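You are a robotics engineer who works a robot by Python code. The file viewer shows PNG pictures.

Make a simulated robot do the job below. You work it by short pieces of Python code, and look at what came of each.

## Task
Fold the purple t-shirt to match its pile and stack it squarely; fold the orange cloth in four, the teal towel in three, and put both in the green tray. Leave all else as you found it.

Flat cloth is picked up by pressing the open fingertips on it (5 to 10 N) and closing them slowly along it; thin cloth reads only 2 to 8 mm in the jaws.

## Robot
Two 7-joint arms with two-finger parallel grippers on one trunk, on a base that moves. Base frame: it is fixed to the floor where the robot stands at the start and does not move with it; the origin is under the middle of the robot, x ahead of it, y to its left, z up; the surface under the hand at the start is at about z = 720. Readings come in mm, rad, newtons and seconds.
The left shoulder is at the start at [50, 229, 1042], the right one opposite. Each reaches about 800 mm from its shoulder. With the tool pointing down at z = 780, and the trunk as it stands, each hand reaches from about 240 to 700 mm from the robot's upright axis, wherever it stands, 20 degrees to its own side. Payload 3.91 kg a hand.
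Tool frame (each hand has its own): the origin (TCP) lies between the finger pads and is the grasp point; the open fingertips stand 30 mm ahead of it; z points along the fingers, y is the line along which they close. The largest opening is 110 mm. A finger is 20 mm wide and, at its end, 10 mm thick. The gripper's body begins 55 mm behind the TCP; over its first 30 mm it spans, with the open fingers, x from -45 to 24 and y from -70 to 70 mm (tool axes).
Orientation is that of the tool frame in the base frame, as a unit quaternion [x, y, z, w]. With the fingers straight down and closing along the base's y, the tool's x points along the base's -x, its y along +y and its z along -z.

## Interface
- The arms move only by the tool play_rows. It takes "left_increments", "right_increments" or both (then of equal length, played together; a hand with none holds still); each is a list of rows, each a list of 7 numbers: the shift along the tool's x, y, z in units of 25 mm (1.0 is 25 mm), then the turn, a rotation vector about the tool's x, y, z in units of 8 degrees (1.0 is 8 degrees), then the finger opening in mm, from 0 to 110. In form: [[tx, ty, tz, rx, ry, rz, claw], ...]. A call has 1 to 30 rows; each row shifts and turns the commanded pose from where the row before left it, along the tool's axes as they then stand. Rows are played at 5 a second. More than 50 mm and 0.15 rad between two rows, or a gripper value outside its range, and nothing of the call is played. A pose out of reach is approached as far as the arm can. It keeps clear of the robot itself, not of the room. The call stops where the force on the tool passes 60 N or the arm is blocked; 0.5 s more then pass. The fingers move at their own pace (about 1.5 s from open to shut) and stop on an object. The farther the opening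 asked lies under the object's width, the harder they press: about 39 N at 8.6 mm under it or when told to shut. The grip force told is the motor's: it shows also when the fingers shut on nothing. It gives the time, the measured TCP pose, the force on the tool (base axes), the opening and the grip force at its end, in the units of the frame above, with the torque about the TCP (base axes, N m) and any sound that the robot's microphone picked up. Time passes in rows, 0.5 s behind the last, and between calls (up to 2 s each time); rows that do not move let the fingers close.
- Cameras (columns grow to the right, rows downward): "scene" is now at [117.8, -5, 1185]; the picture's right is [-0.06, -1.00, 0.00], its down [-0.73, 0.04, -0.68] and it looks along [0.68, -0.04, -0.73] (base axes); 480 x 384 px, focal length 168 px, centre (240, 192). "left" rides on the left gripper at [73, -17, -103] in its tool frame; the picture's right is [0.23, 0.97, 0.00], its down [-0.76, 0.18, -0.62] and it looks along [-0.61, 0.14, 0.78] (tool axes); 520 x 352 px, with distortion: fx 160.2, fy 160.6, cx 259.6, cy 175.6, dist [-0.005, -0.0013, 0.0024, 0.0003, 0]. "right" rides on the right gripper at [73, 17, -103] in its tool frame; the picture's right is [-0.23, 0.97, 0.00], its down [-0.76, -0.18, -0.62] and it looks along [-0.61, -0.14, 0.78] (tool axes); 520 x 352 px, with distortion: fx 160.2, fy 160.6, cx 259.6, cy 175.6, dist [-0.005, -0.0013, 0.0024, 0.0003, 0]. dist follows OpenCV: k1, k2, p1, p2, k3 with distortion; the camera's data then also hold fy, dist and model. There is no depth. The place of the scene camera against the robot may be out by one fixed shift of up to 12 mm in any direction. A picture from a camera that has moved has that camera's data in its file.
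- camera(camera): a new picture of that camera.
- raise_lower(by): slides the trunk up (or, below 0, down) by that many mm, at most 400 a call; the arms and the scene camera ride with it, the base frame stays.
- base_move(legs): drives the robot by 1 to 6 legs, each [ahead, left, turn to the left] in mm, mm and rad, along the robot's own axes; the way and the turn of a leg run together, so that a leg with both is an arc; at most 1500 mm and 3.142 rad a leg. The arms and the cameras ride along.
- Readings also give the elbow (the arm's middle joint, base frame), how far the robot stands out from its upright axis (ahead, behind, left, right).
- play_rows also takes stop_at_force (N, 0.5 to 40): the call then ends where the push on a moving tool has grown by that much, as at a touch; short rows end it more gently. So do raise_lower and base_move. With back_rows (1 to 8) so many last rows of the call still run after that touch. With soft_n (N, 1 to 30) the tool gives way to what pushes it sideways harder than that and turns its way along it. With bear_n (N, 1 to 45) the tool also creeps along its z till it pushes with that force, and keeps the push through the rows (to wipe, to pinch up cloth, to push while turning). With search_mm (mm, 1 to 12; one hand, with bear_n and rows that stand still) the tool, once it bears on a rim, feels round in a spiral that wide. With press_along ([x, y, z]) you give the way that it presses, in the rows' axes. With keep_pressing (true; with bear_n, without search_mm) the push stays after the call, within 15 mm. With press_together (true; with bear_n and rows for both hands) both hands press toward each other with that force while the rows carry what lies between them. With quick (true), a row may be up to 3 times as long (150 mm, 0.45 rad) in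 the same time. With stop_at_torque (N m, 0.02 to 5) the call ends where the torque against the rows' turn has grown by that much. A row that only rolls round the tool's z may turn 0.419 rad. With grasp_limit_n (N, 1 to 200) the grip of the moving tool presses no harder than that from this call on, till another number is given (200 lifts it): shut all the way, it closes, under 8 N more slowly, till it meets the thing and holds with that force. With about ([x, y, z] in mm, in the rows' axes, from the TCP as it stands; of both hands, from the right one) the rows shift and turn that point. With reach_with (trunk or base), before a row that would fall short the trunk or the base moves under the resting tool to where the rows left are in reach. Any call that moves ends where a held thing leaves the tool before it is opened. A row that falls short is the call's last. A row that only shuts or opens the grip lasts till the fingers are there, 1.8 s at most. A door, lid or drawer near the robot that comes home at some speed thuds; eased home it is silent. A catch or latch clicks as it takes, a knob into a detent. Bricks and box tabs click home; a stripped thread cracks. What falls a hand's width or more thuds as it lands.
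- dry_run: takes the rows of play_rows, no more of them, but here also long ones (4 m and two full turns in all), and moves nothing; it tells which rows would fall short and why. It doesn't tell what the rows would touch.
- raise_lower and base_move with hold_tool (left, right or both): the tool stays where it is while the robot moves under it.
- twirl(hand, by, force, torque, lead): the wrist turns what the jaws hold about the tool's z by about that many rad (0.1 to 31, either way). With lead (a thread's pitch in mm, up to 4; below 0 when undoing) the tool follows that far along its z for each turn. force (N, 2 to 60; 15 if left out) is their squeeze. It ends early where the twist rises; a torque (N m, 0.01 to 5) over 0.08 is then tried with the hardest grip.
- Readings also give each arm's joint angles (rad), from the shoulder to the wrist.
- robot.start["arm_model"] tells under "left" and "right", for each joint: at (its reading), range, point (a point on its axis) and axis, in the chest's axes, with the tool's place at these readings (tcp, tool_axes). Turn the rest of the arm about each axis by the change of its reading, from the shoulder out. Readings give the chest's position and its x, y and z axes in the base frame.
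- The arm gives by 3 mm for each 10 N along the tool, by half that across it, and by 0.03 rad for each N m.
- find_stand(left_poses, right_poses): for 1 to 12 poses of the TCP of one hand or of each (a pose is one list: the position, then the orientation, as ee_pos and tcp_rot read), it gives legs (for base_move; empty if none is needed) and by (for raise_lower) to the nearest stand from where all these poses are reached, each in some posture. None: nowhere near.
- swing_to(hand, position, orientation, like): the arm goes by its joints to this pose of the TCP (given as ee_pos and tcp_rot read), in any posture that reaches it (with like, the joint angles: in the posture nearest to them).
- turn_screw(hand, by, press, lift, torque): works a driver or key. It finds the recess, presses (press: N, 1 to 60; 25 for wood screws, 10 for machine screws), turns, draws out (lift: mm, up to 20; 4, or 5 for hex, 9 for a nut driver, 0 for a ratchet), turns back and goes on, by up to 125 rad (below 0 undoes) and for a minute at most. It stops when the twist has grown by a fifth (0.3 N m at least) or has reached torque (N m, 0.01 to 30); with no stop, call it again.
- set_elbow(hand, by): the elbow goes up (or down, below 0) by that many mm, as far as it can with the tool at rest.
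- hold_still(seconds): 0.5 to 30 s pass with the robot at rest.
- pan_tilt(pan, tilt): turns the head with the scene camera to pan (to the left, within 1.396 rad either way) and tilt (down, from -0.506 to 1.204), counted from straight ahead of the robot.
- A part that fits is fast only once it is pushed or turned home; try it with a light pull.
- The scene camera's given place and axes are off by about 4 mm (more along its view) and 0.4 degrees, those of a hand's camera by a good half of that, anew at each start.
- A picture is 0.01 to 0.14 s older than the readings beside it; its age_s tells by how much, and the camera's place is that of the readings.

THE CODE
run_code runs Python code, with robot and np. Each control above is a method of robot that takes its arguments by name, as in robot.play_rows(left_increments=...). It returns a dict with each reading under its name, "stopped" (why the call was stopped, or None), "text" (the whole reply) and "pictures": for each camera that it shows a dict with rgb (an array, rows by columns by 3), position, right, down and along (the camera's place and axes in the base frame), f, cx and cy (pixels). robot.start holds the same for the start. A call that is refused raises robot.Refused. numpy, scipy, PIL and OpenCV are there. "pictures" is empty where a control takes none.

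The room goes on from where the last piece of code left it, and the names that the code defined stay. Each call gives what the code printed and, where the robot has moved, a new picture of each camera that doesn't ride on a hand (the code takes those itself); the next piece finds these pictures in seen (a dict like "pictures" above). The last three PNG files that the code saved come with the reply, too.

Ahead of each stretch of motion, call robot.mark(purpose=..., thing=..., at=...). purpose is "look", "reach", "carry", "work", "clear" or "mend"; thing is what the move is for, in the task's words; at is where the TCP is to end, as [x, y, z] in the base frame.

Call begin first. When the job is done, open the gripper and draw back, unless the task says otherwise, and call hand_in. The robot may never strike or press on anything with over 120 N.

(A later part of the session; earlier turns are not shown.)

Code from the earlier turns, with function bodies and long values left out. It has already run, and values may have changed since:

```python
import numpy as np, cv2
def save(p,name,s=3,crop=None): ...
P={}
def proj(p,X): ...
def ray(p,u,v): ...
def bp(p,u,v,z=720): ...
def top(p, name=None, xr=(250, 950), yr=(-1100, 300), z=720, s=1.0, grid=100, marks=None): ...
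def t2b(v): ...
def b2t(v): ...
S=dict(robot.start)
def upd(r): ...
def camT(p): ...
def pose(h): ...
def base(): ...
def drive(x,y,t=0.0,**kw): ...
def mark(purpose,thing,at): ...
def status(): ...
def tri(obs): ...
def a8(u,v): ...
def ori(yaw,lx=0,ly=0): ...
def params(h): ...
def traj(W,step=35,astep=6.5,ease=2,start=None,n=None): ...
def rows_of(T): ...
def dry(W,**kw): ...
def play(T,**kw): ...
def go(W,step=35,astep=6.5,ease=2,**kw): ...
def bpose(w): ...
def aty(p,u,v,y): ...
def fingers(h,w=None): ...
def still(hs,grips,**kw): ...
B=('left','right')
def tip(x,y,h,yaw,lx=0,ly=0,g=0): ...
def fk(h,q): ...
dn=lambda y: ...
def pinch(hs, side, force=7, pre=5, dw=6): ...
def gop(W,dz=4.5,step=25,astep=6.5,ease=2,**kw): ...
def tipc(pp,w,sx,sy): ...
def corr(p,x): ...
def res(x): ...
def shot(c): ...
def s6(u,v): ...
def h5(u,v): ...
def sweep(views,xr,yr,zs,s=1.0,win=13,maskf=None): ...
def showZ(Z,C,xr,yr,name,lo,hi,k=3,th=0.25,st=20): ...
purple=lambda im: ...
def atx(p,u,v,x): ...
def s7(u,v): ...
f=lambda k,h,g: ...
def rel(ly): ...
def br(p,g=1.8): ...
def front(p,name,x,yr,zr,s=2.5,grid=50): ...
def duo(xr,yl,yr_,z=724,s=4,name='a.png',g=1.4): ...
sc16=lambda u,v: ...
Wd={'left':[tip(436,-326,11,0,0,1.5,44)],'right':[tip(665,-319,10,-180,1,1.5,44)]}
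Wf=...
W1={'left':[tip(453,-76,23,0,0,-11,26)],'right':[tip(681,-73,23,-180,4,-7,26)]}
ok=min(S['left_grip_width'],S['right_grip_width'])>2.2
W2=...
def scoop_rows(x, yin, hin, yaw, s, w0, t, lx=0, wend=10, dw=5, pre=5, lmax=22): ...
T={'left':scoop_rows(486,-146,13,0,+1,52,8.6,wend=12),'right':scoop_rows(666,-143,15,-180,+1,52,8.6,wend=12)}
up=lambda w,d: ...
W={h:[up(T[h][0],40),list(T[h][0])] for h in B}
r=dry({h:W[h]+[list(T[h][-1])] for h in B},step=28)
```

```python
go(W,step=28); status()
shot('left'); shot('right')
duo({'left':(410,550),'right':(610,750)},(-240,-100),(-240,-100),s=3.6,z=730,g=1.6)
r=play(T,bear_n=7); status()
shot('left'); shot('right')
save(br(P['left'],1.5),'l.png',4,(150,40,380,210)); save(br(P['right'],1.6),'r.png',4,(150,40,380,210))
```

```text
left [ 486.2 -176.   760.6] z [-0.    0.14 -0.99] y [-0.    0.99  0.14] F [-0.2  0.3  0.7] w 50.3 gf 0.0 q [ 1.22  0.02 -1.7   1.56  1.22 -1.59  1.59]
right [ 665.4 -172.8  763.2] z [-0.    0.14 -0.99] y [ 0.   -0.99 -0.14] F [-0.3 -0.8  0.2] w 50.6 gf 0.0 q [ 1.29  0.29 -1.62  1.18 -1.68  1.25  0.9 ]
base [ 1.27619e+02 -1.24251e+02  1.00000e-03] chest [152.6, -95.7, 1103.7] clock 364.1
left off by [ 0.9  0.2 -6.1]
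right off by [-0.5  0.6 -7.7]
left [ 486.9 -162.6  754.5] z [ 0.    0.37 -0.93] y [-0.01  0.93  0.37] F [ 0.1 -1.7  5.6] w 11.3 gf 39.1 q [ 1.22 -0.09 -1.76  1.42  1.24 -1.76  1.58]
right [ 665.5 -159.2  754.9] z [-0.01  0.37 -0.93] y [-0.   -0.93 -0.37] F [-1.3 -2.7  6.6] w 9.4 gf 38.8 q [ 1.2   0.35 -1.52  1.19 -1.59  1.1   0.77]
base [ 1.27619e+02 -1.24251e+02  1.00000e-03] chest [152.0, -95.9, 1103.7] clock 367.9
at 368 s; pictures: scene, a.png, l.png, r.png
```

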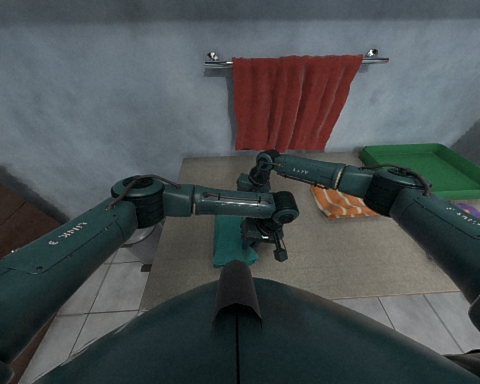

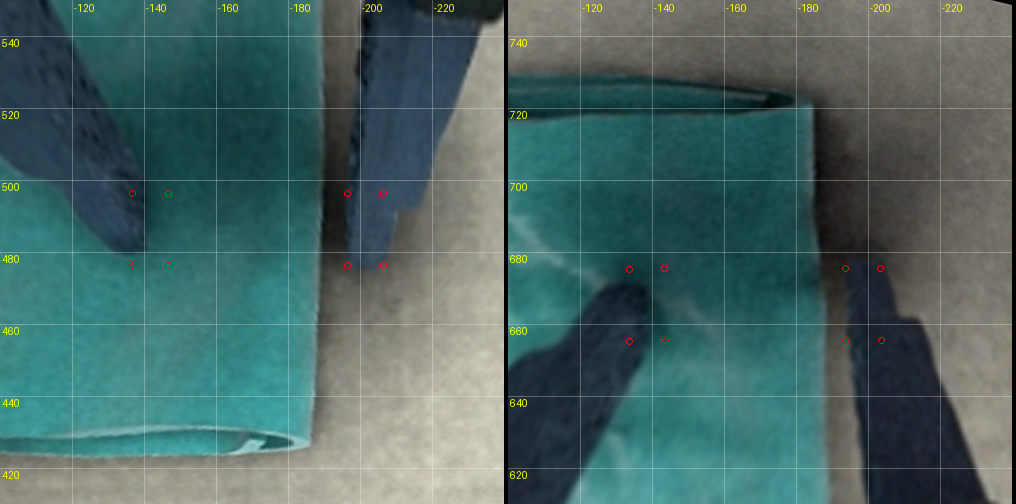

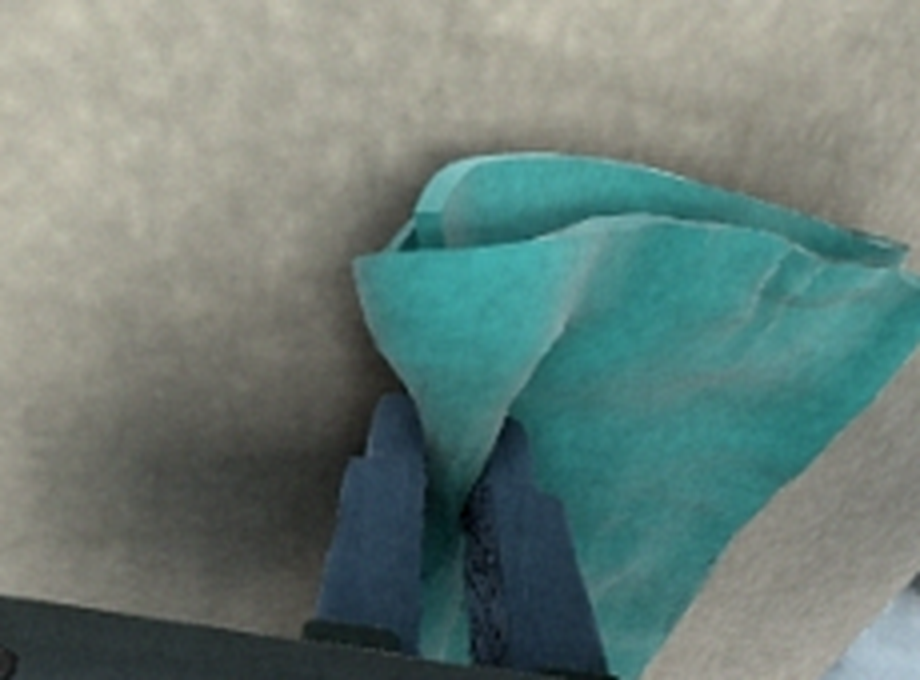

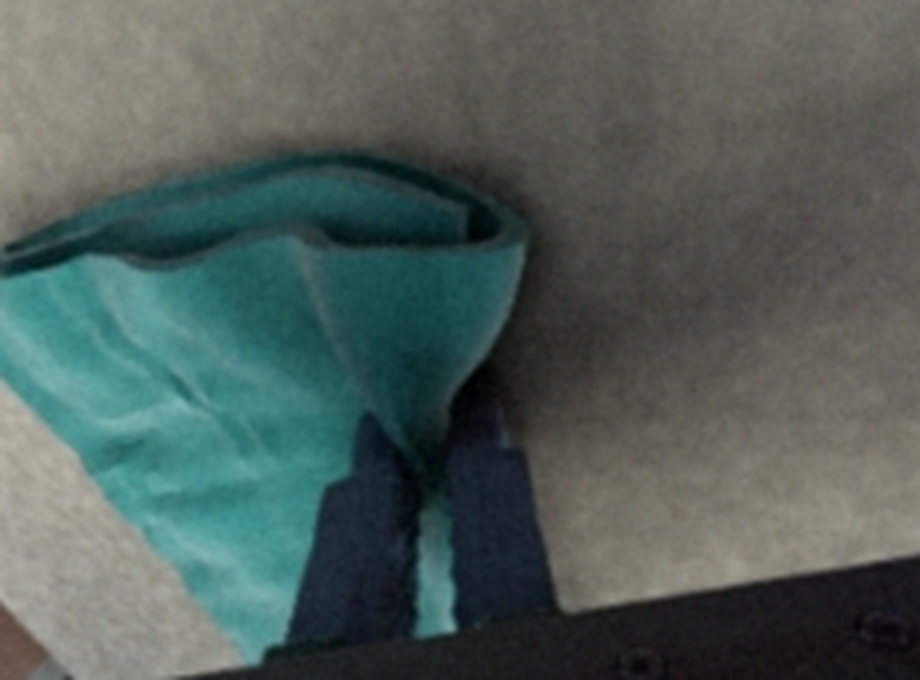

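```python
def pair(cx,cy,h,th,lean,d,g=0):
    a=np.radians(th); u=np.array([np.cos(a),np.sin(a)]); n=np.array([-np.sin(a),np.cos(a)]); c=np.array([cx,cy])
    l=c-d/2*u; r=c+d/2*u
    return tip(l[0],l[1],h,th,lean*n[0],lean*n[1],g),tip(r[0],r[1],h,th-180,lean*n[0],lean*n[1],g)
def pairs(L):
    q=[pair(*x) for x in L]; return {'left':[a for a,b in q],'right':[b for a,b in q]}
W=pairs([(576,-142,55,0,16,178.6),(582,-135,135,-8,8,178.6),(620,-145,185,-38,10,178.6),(690,-158,200,-68,20,178.6),(755,-162,205,-90,32,178.6)])
r=dry(W,step=30,astep=7)
mark('carry','teal towel',[820,-833,770])
if 'every row' in r['text']:
    gop(W,step=30,astep=7); status(); print([t2b and b2t(np.array(S[h+'_elbow'])).round() for h in B])
shot('scene'); shot('left'); shot('right')
save(br(P['scene'],1.4),'s.png',4,(130,60,370,250))
save(br(P['left'],1.3),'l.png',2); save(br(P['right'],1.4),'r.png',2)
```

```text
rows 19 | every row is in reach
left [739.3 -73.2 953.9] z [ 0.53  0.   -0.85] y [ 0.85 -0.    0.53] F [-0.2 -1.3  0.2] w 8.8 gf 31.0 q [ 1.64  0.31 -1.63  1.4   1.14 -1.3  -0.4 ]
right [ 738.5 -249.7  953.7] z [ 0.53 -0.   -0.85] y [-0.85 -0.01 -0.53] F [-0.6  0.8 -0.4] w 8.6 gf 38.3 q [ 1.58  0.54 -1.55  1.54 -2.05  1.31  2.63]
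base [ 1.27619e+02 -1.24251e+02  1.00000e-03] chest [152.6, -95.7, 1103.2] clock 372.3
[array([ 483.,  184., 1123.]), array([ 460., -492., 1106.])]
at 373 s; pictures: scene, s.png, l.png, r.png
```

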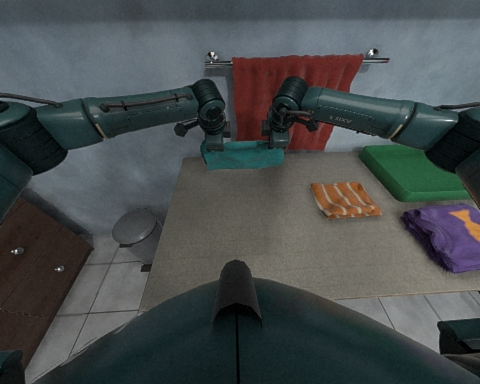

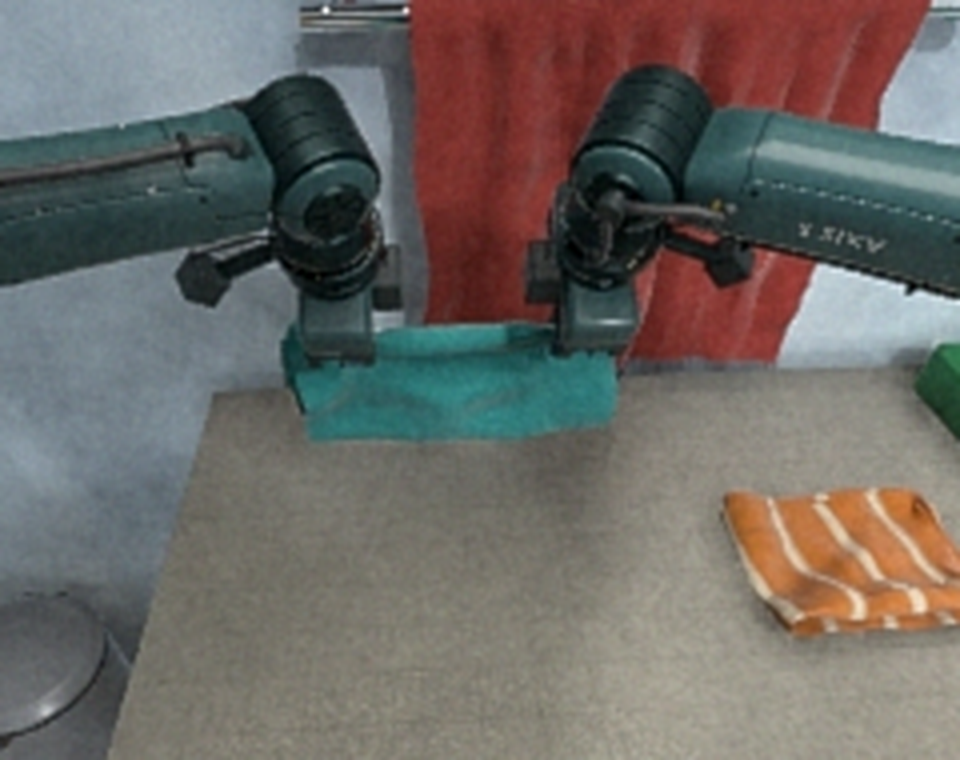

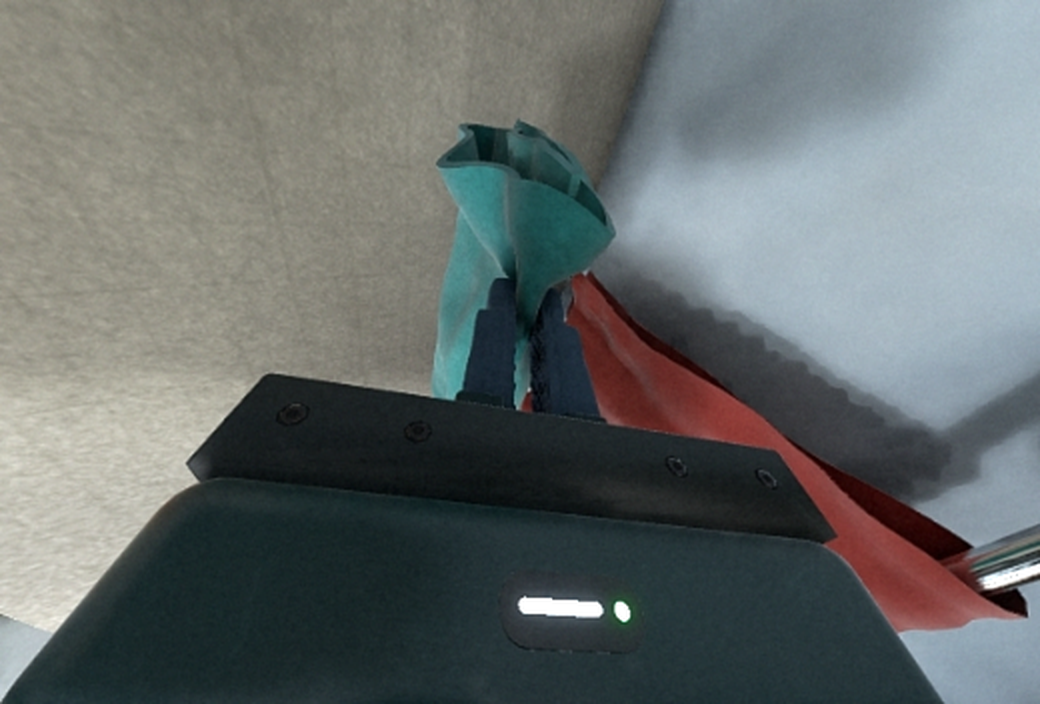

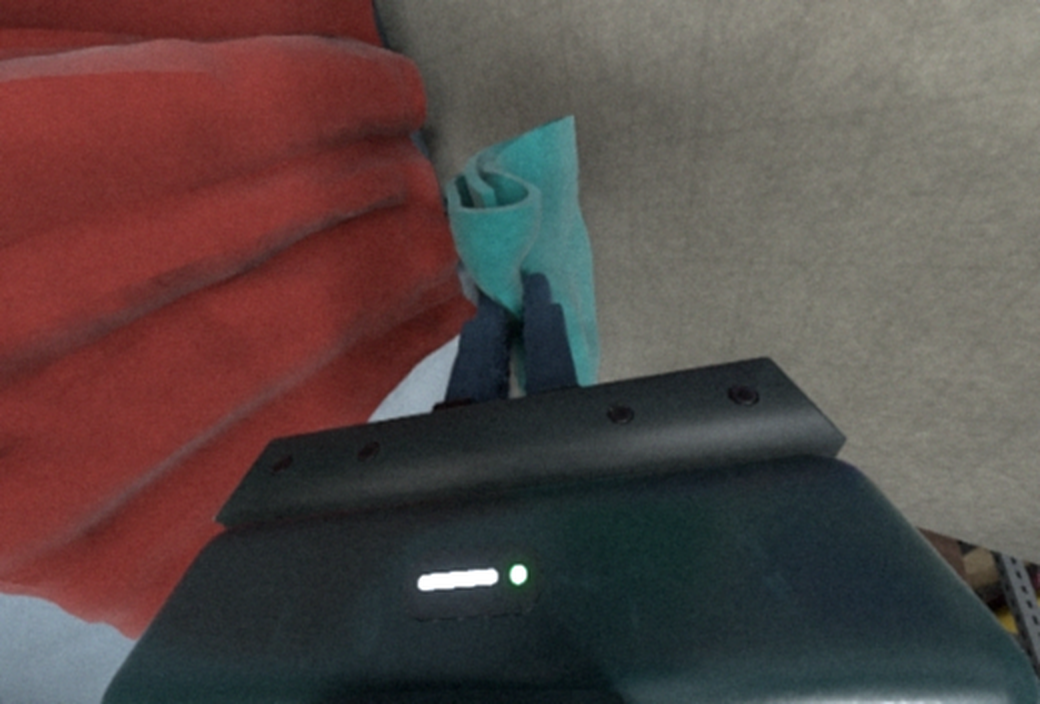

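```python
drive(134,-862,0.0); status(); print([b2t(np.array(S[h+'_elbow'])).round() for h in B])
shot('scene'); shot('left'); shot('right')
save(br(P['scene'],1.4),'s.png',2)
save(br(P['left'],1.3),'l.png',2); save(br(P['right'],1.4),'r.png',2)
```

```text
left [ 742.1 -819.2  953.4] z [ 0.53 -0.   -0.85] y [ 0.85 -0.01  0.53] F [-0.3 -1.4  0.3] w 8.8 gf 30.6 q [ 1.64  0.31 -1.63  1.4   1.14 -1.3  -0.4 ]
right [ 739.6 -996.   954.2] z [ 0.53 -0.01 -0.85] y [-0.85  0.   -0.53] F [-0.5  1.3 -0.5] w 8.6 gf 37.6 q [ 1.58  0.54 -1.55  1.54 -2.04  1.31  2.62]
base [ 1.33506e+02 -8.60781e+02 -9.00000e-03] chest [288.8, -821.4, 1103.3] clock 380.7
[array([ 489., -560., 1123.]), array([  457., -1234.,  1106.])]
at 381 s; pictures: scene, s.png, l.png, r.png
```

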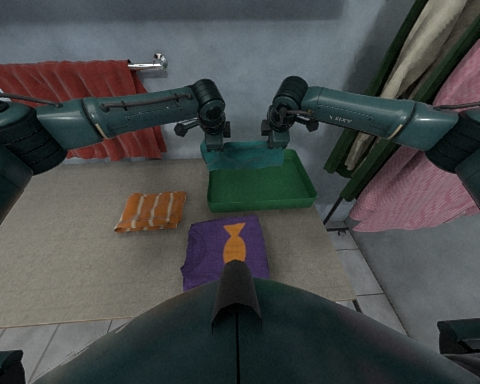

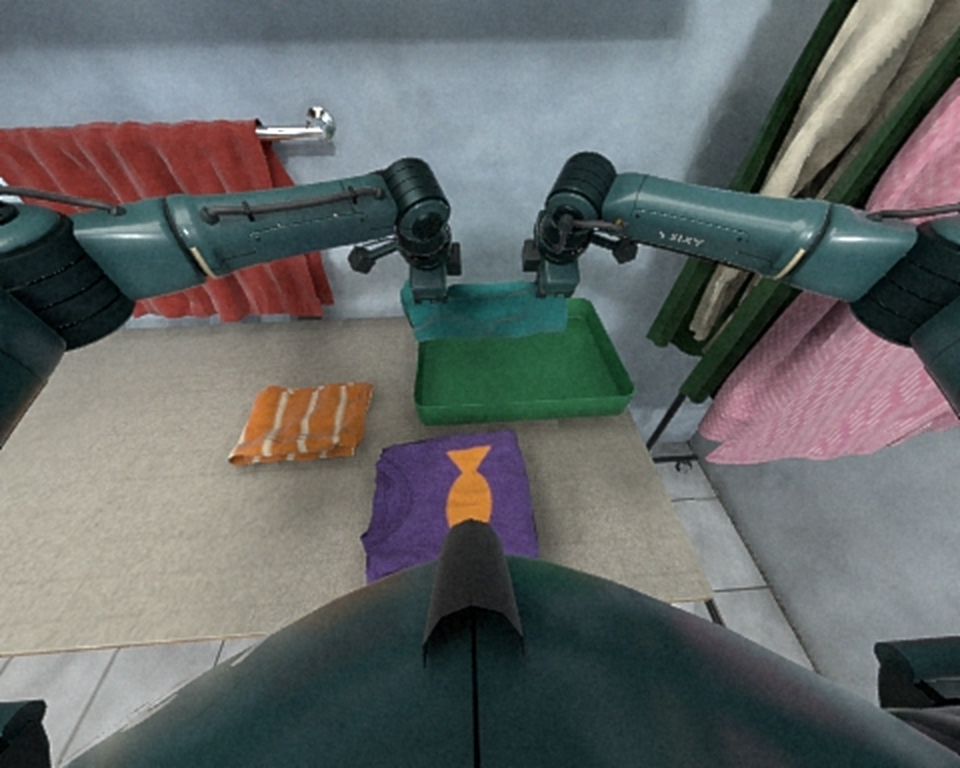

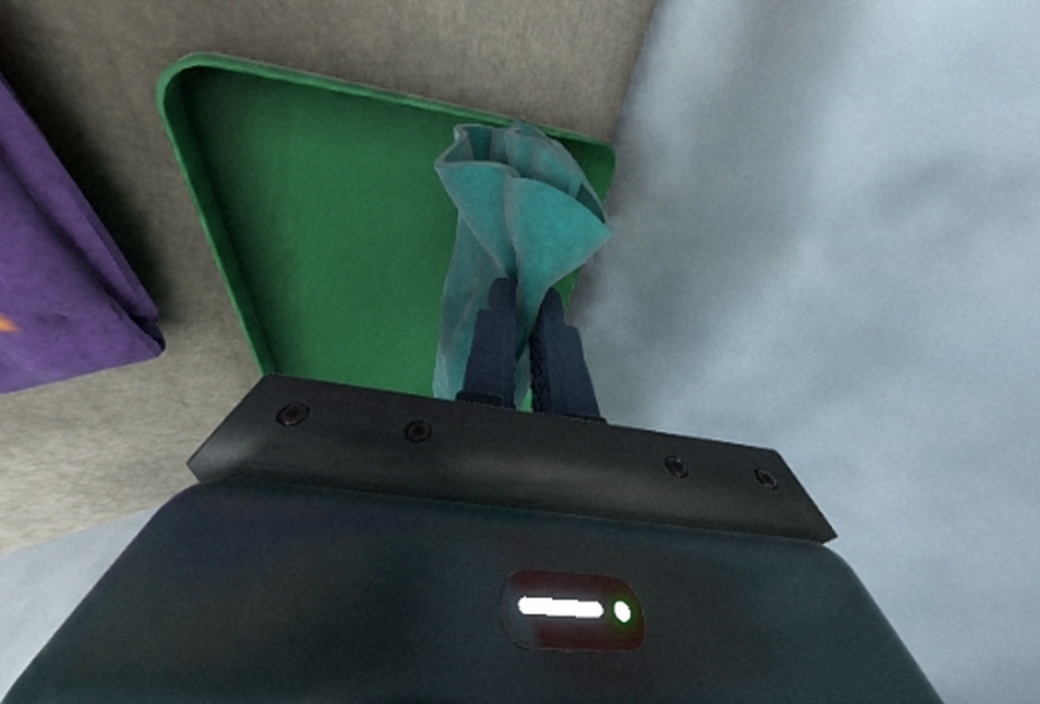

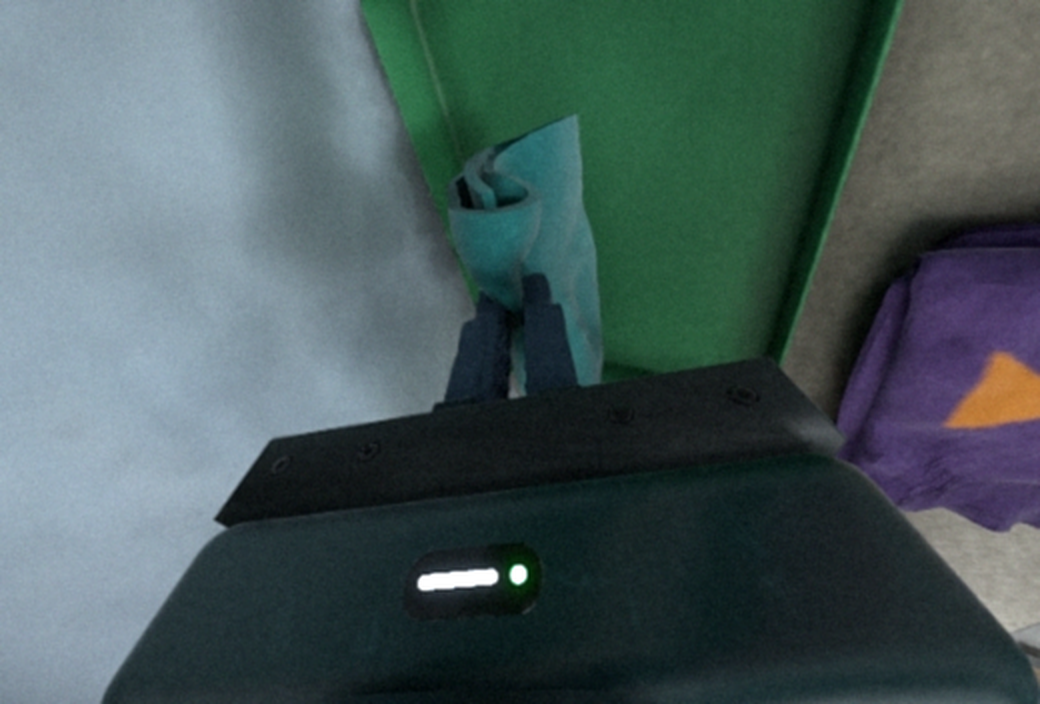

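```python
top(br(P['scene'],1.5),'a.png',xr=(580,1020),yr=(-1240,-700),z=781,s=1.6,grid=50)
print(bp(P['left'],186/2,56/2,781),bp(P['left'],612/2,146/2,781),bp(P['left'],270/2,375/2,781))
for cy in (-935,-925):
  for x0 in (915,905):
    path=[(850,185,50),(x0,138,60),(x0,106,59),(x0-27,70,52),(x0-57,38,44),(x0-75,21,38)]
    W=pairs([(x,cy if i else cy+8,h,-90,l,177) for i,(x,h,l) in enumerate(path)])
    print(cy,x0); r=dry(W,step=22)
```

```text
[ 647.26514064 -763.07160075  781.        ] [ 937.52421556 -763.01072982  781.        ] [ 637.1445501  -966.58771373  781.        ]
-935 915
rows 17 | every row is in reach
-935 905
rows 16 | every row is in reach
-925 915
rows 16 | every row is in reach
-925 905
rows 16 | every row is in reach
at 381 s; pictures: scene, a.png
```

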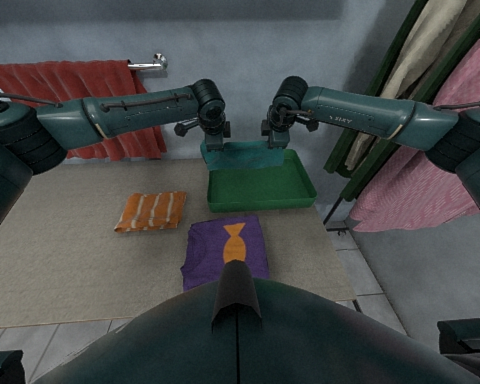

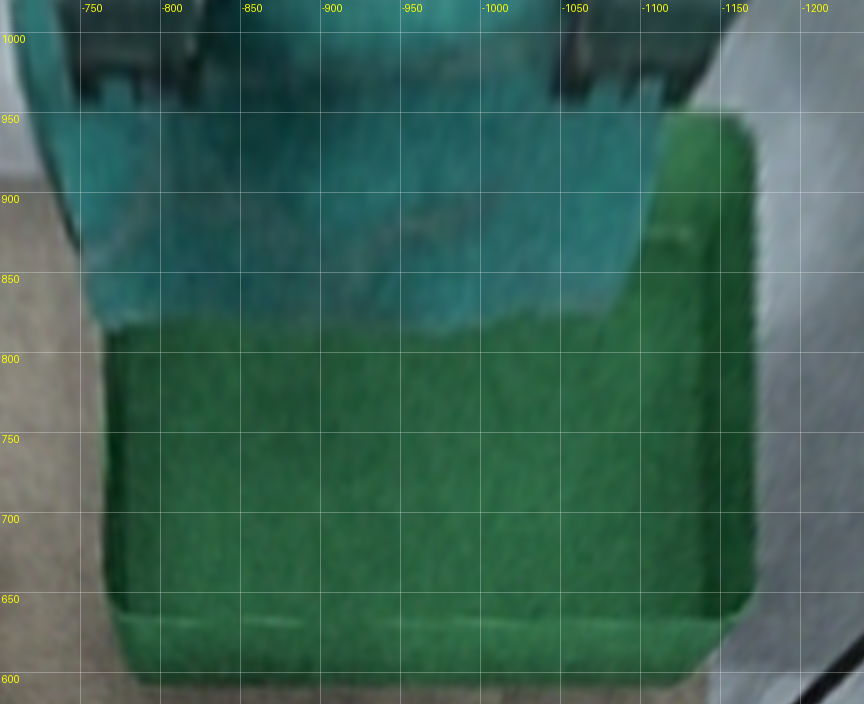

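```python
save(br(P['scene'],1.7),'s.png',10,(195,130,300,185))
save(br(P['left'],1.5),'l.png',8,(205,50,320,150)); save(br(P['right'],1.7),'r.png',8,(210,45,315,145))
print(tri([(P['right'],577/2,115/2),(P['scene'],283,165)]))
print(tri([(P['left'],458/2,125/2),(P['scene'],208.5,170)]))
```

```text
(array([  757.3, -1057.3,   839.8]), [[0.7, -1.5], [-0.3, -0.2]])
(array([ 766.2, -768. ,  823.9]), [[0.6, 2.2], [-0.5, 0.3]])
at 381 s; pictures: s.png, l.png, r.png
```

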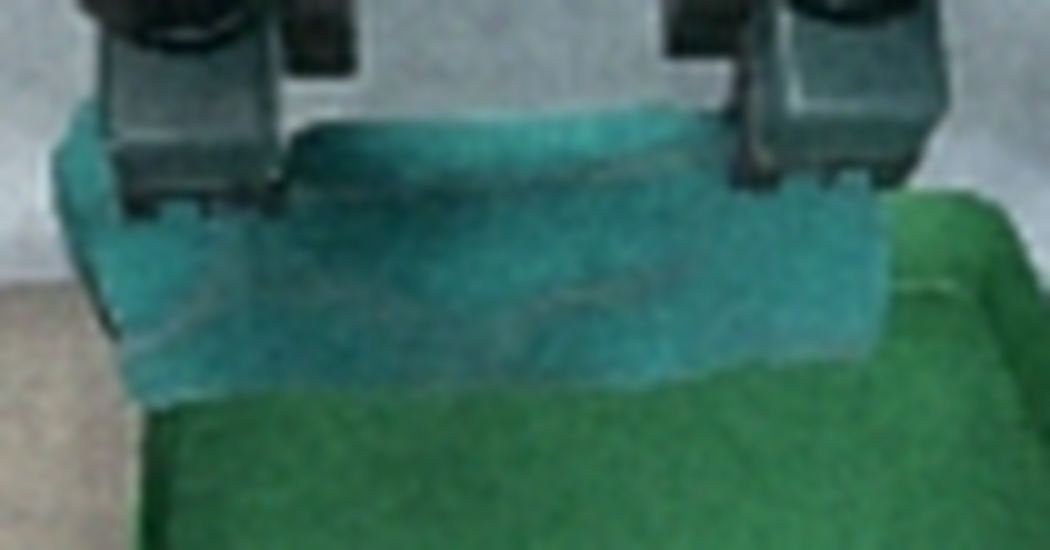

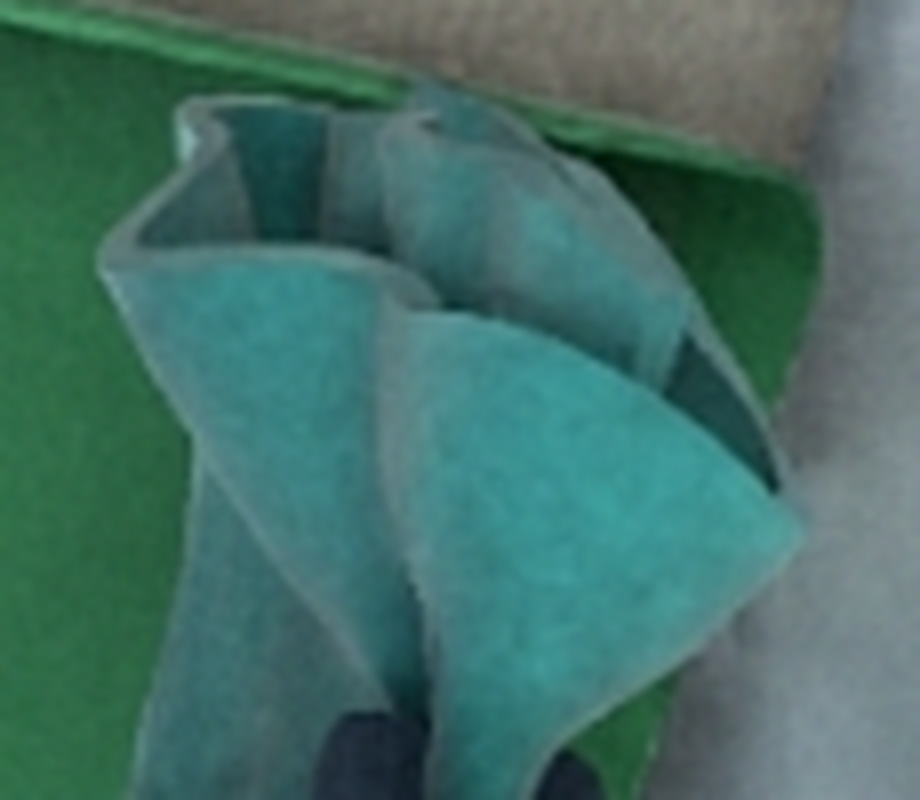

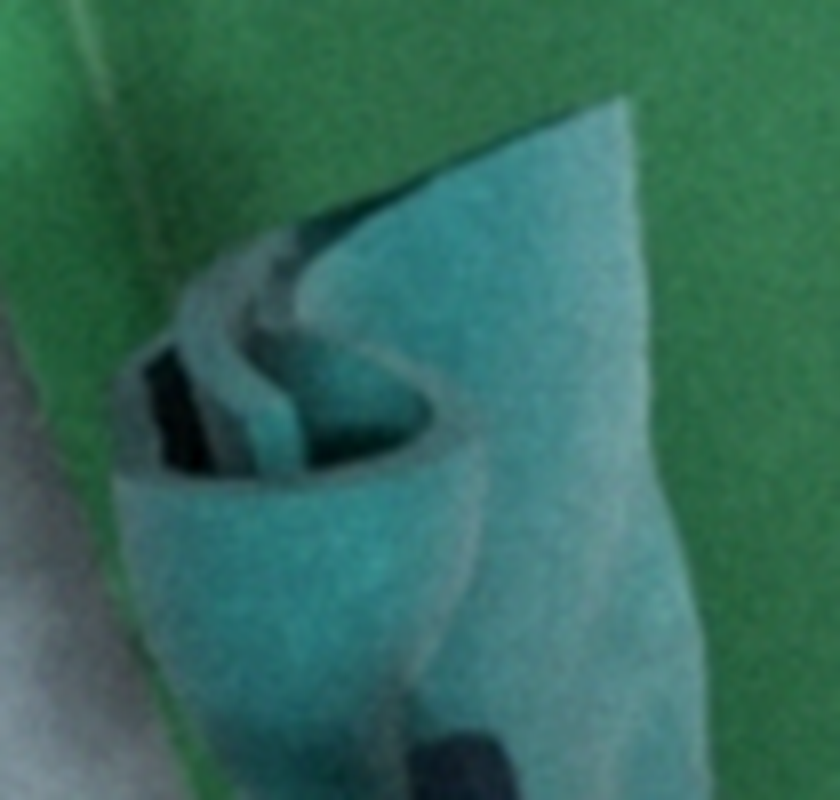

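```python
path=[(845,186,47),(905,145,57),(911,104,58),(884,78,53),(856,48,45),(836,23,39)]
W=pairs([(x,-938 if i else -928,h,-90,l,177) for i,(x,h,l) in enumerate(path)])
r=dry(W,step=20)
if 'every row' in r['text']:
    go(W,step=20); status(); print([b2t(np.array(S[h+'_elbow'])).round() for h in B])
shot('scene'); shot('left'); shot('right')
save(br(P['scene'],1.6),'s.png',7,(185,110,335,225))
save(br(P['left'],1.4),'l.png',2); save(br(P['right'],1.6),'r.png',2)
```

```text
rows 18 | every row is in reach
left [ 816.9 -849.7  768.5] z [ 0.63 -0.   -0.78] y [ 0.78 -0.    0.63] F [ 0.  -0.4  0.8] w 8.6 gf 30.4 q [ 1.28 -0.02 -1.74  0.72  0.85 -0.84 -0.44]
right [  816.7 -1025.8   768.5] z [ 0.64 -0.   -0.77] y [-0.77  0.   -0.64] F [-0.  1.  1.] w 8.6 gf 37.3 q [ 1.26  0.38 -1.65  1.03 -2.34  0.78  2.59]
base [ 1.33543e+02 -8.60584e+02 -9.00000e-03] chest [288.6, -821.3, 1103.4] clock 384.9
[array([ 483., -661., 1012.]), array([  462., -1188.,  1010.])]
at 385 s; pictures: scene, s.png, l.png, r.png
```

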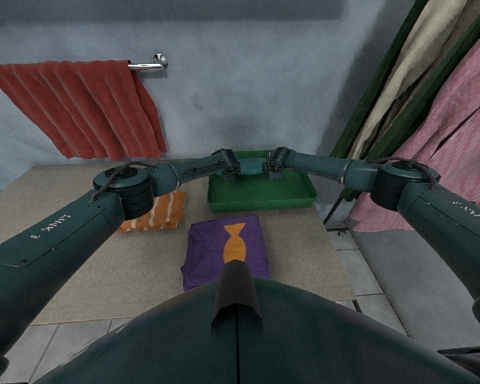

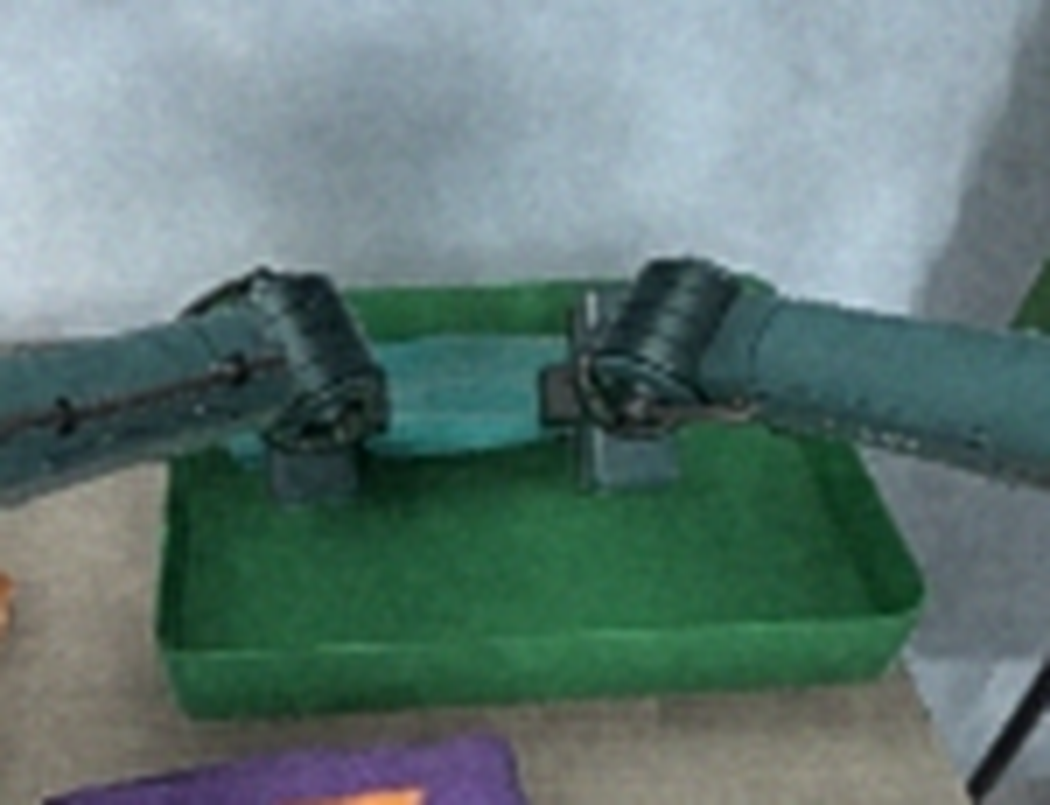

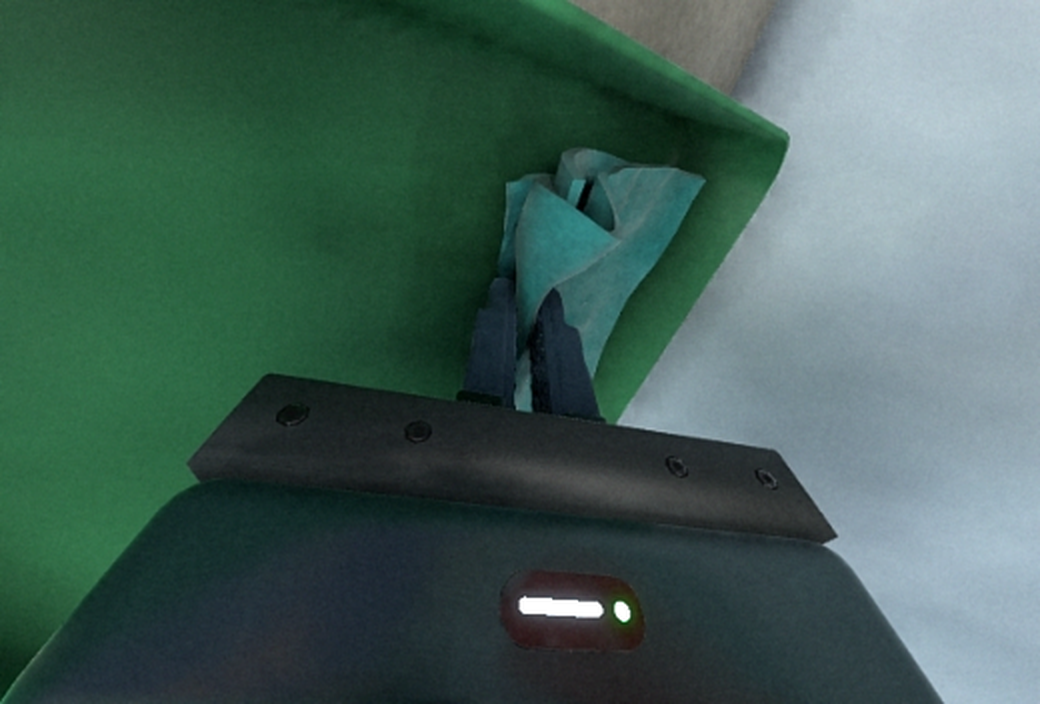

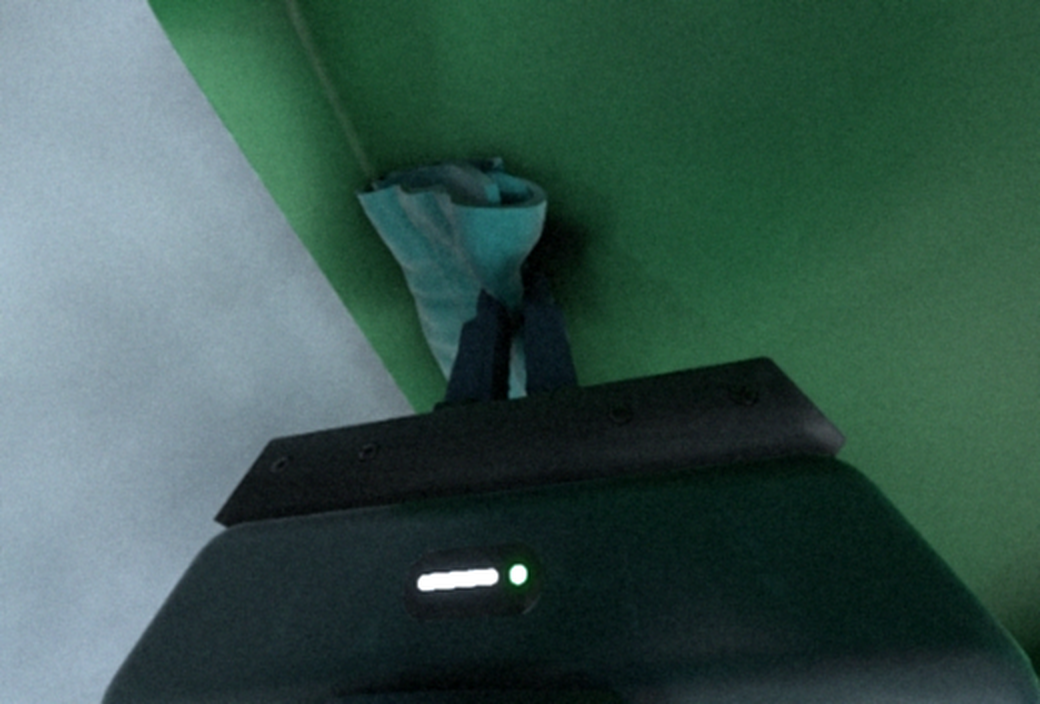

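```python
save(br(P['left'],1.8),'l.png',9,(240,60,365,170)); save(br(P['right'],2.2),'r.png',9,(170,65,295,175))
duo({'left':(760,980),'right':(760,980)},(-900,-740),(-1130,-970),s=3.4,z=732,g=1.9)
```

```text
at 385 s; pictures: l.png, r.png, a.png
```

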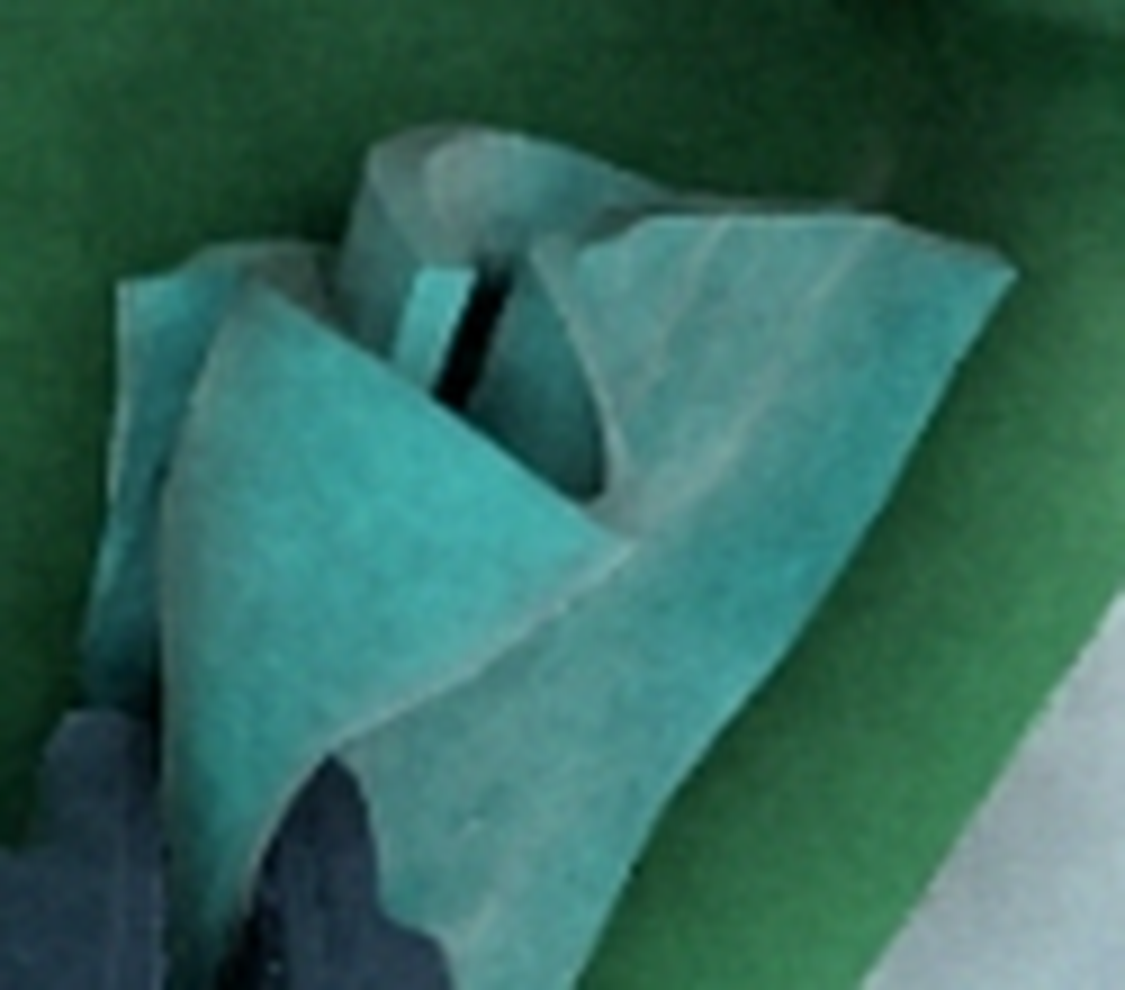

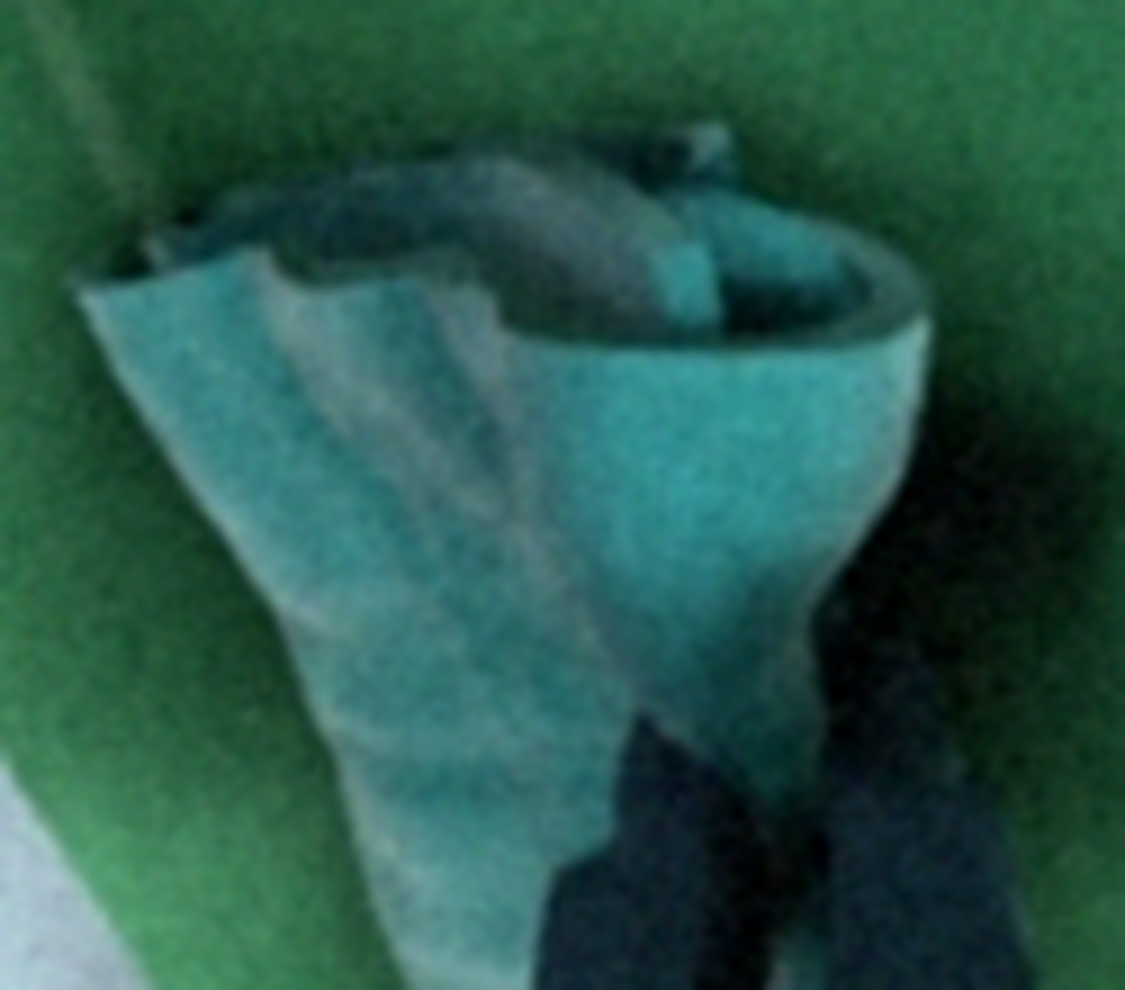

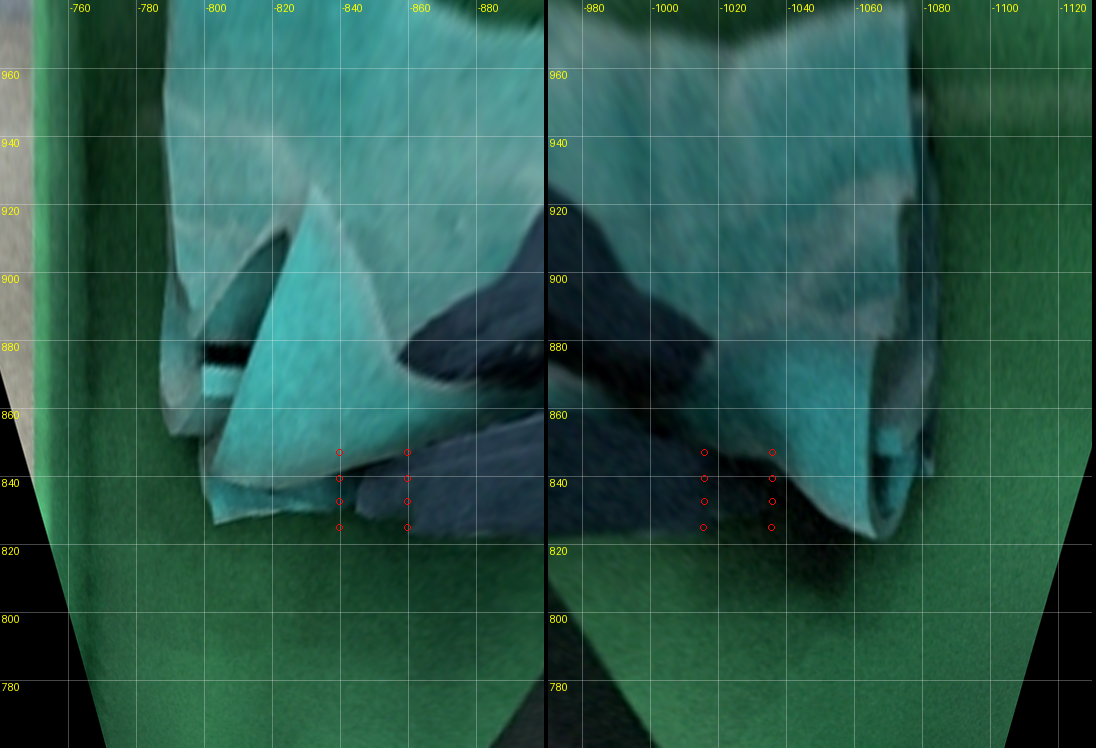

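```python
mark('clear','teal towel',[730,-850,880])
W1=pairs([(830,-938,24,-90,37,177,28)])
W2=pairs([(812,-938,21,-90,30,177,28),(792,-938,19,-90,23,177,28),(770,-938,18,-90,16,177,28),(764,-938,45,-90,15,177,28),(745,-930,135,-90,18,190,28)])
r=dry({h:W1[h]+W2[h] for h in B},step=15)
if 'every row' in r['text']:
    go(W1,step=3,ease=1); go(W2,step=16,ease=1); status(); print([b2t(np.array(S[h+'_elbow'])).round() for h in B])
shot('scene'); shot('left'); shot('right')
save(br(P['scene'],1.6),'s.png',7,(185,110,335,225))
save(br(P['left'],1.5),'l.png',2); save(br(P['right'],1.8),'r.png',2)
```

```text
rows 14 | every row is in reach
left [ 735.7 -834.4  886.2] z [ 0.31 -0.   -0.95] y [0.95 0.   0.31] F [0.1 0.4 0.2] w 27.6 gf 0.1 q [ 1.49  0.19 -1.56  1.17  1.23 -1.36 -0.55]
right [  735.8 -1025.2   885. ] z [ 0.31 -0.   -0.95] y [-0.95 -0.   -0.31] F [-0.3 -0.3  0.5] w 28.6 gf 0.0 q [ 1.49  0.52 -1.56  1.36 -1.87  1.32  2.43]
base [ 1.33543e+02 -8.60584e+02 -9.00000e-03] chest [288.8, -821.1, 1103.3] clock 388.7
[array([ 495., -595., 1078.]), array([  459., -1231.,  1080.])]
at 389 s; pictures: scene, s.png, l.png, r.png
```

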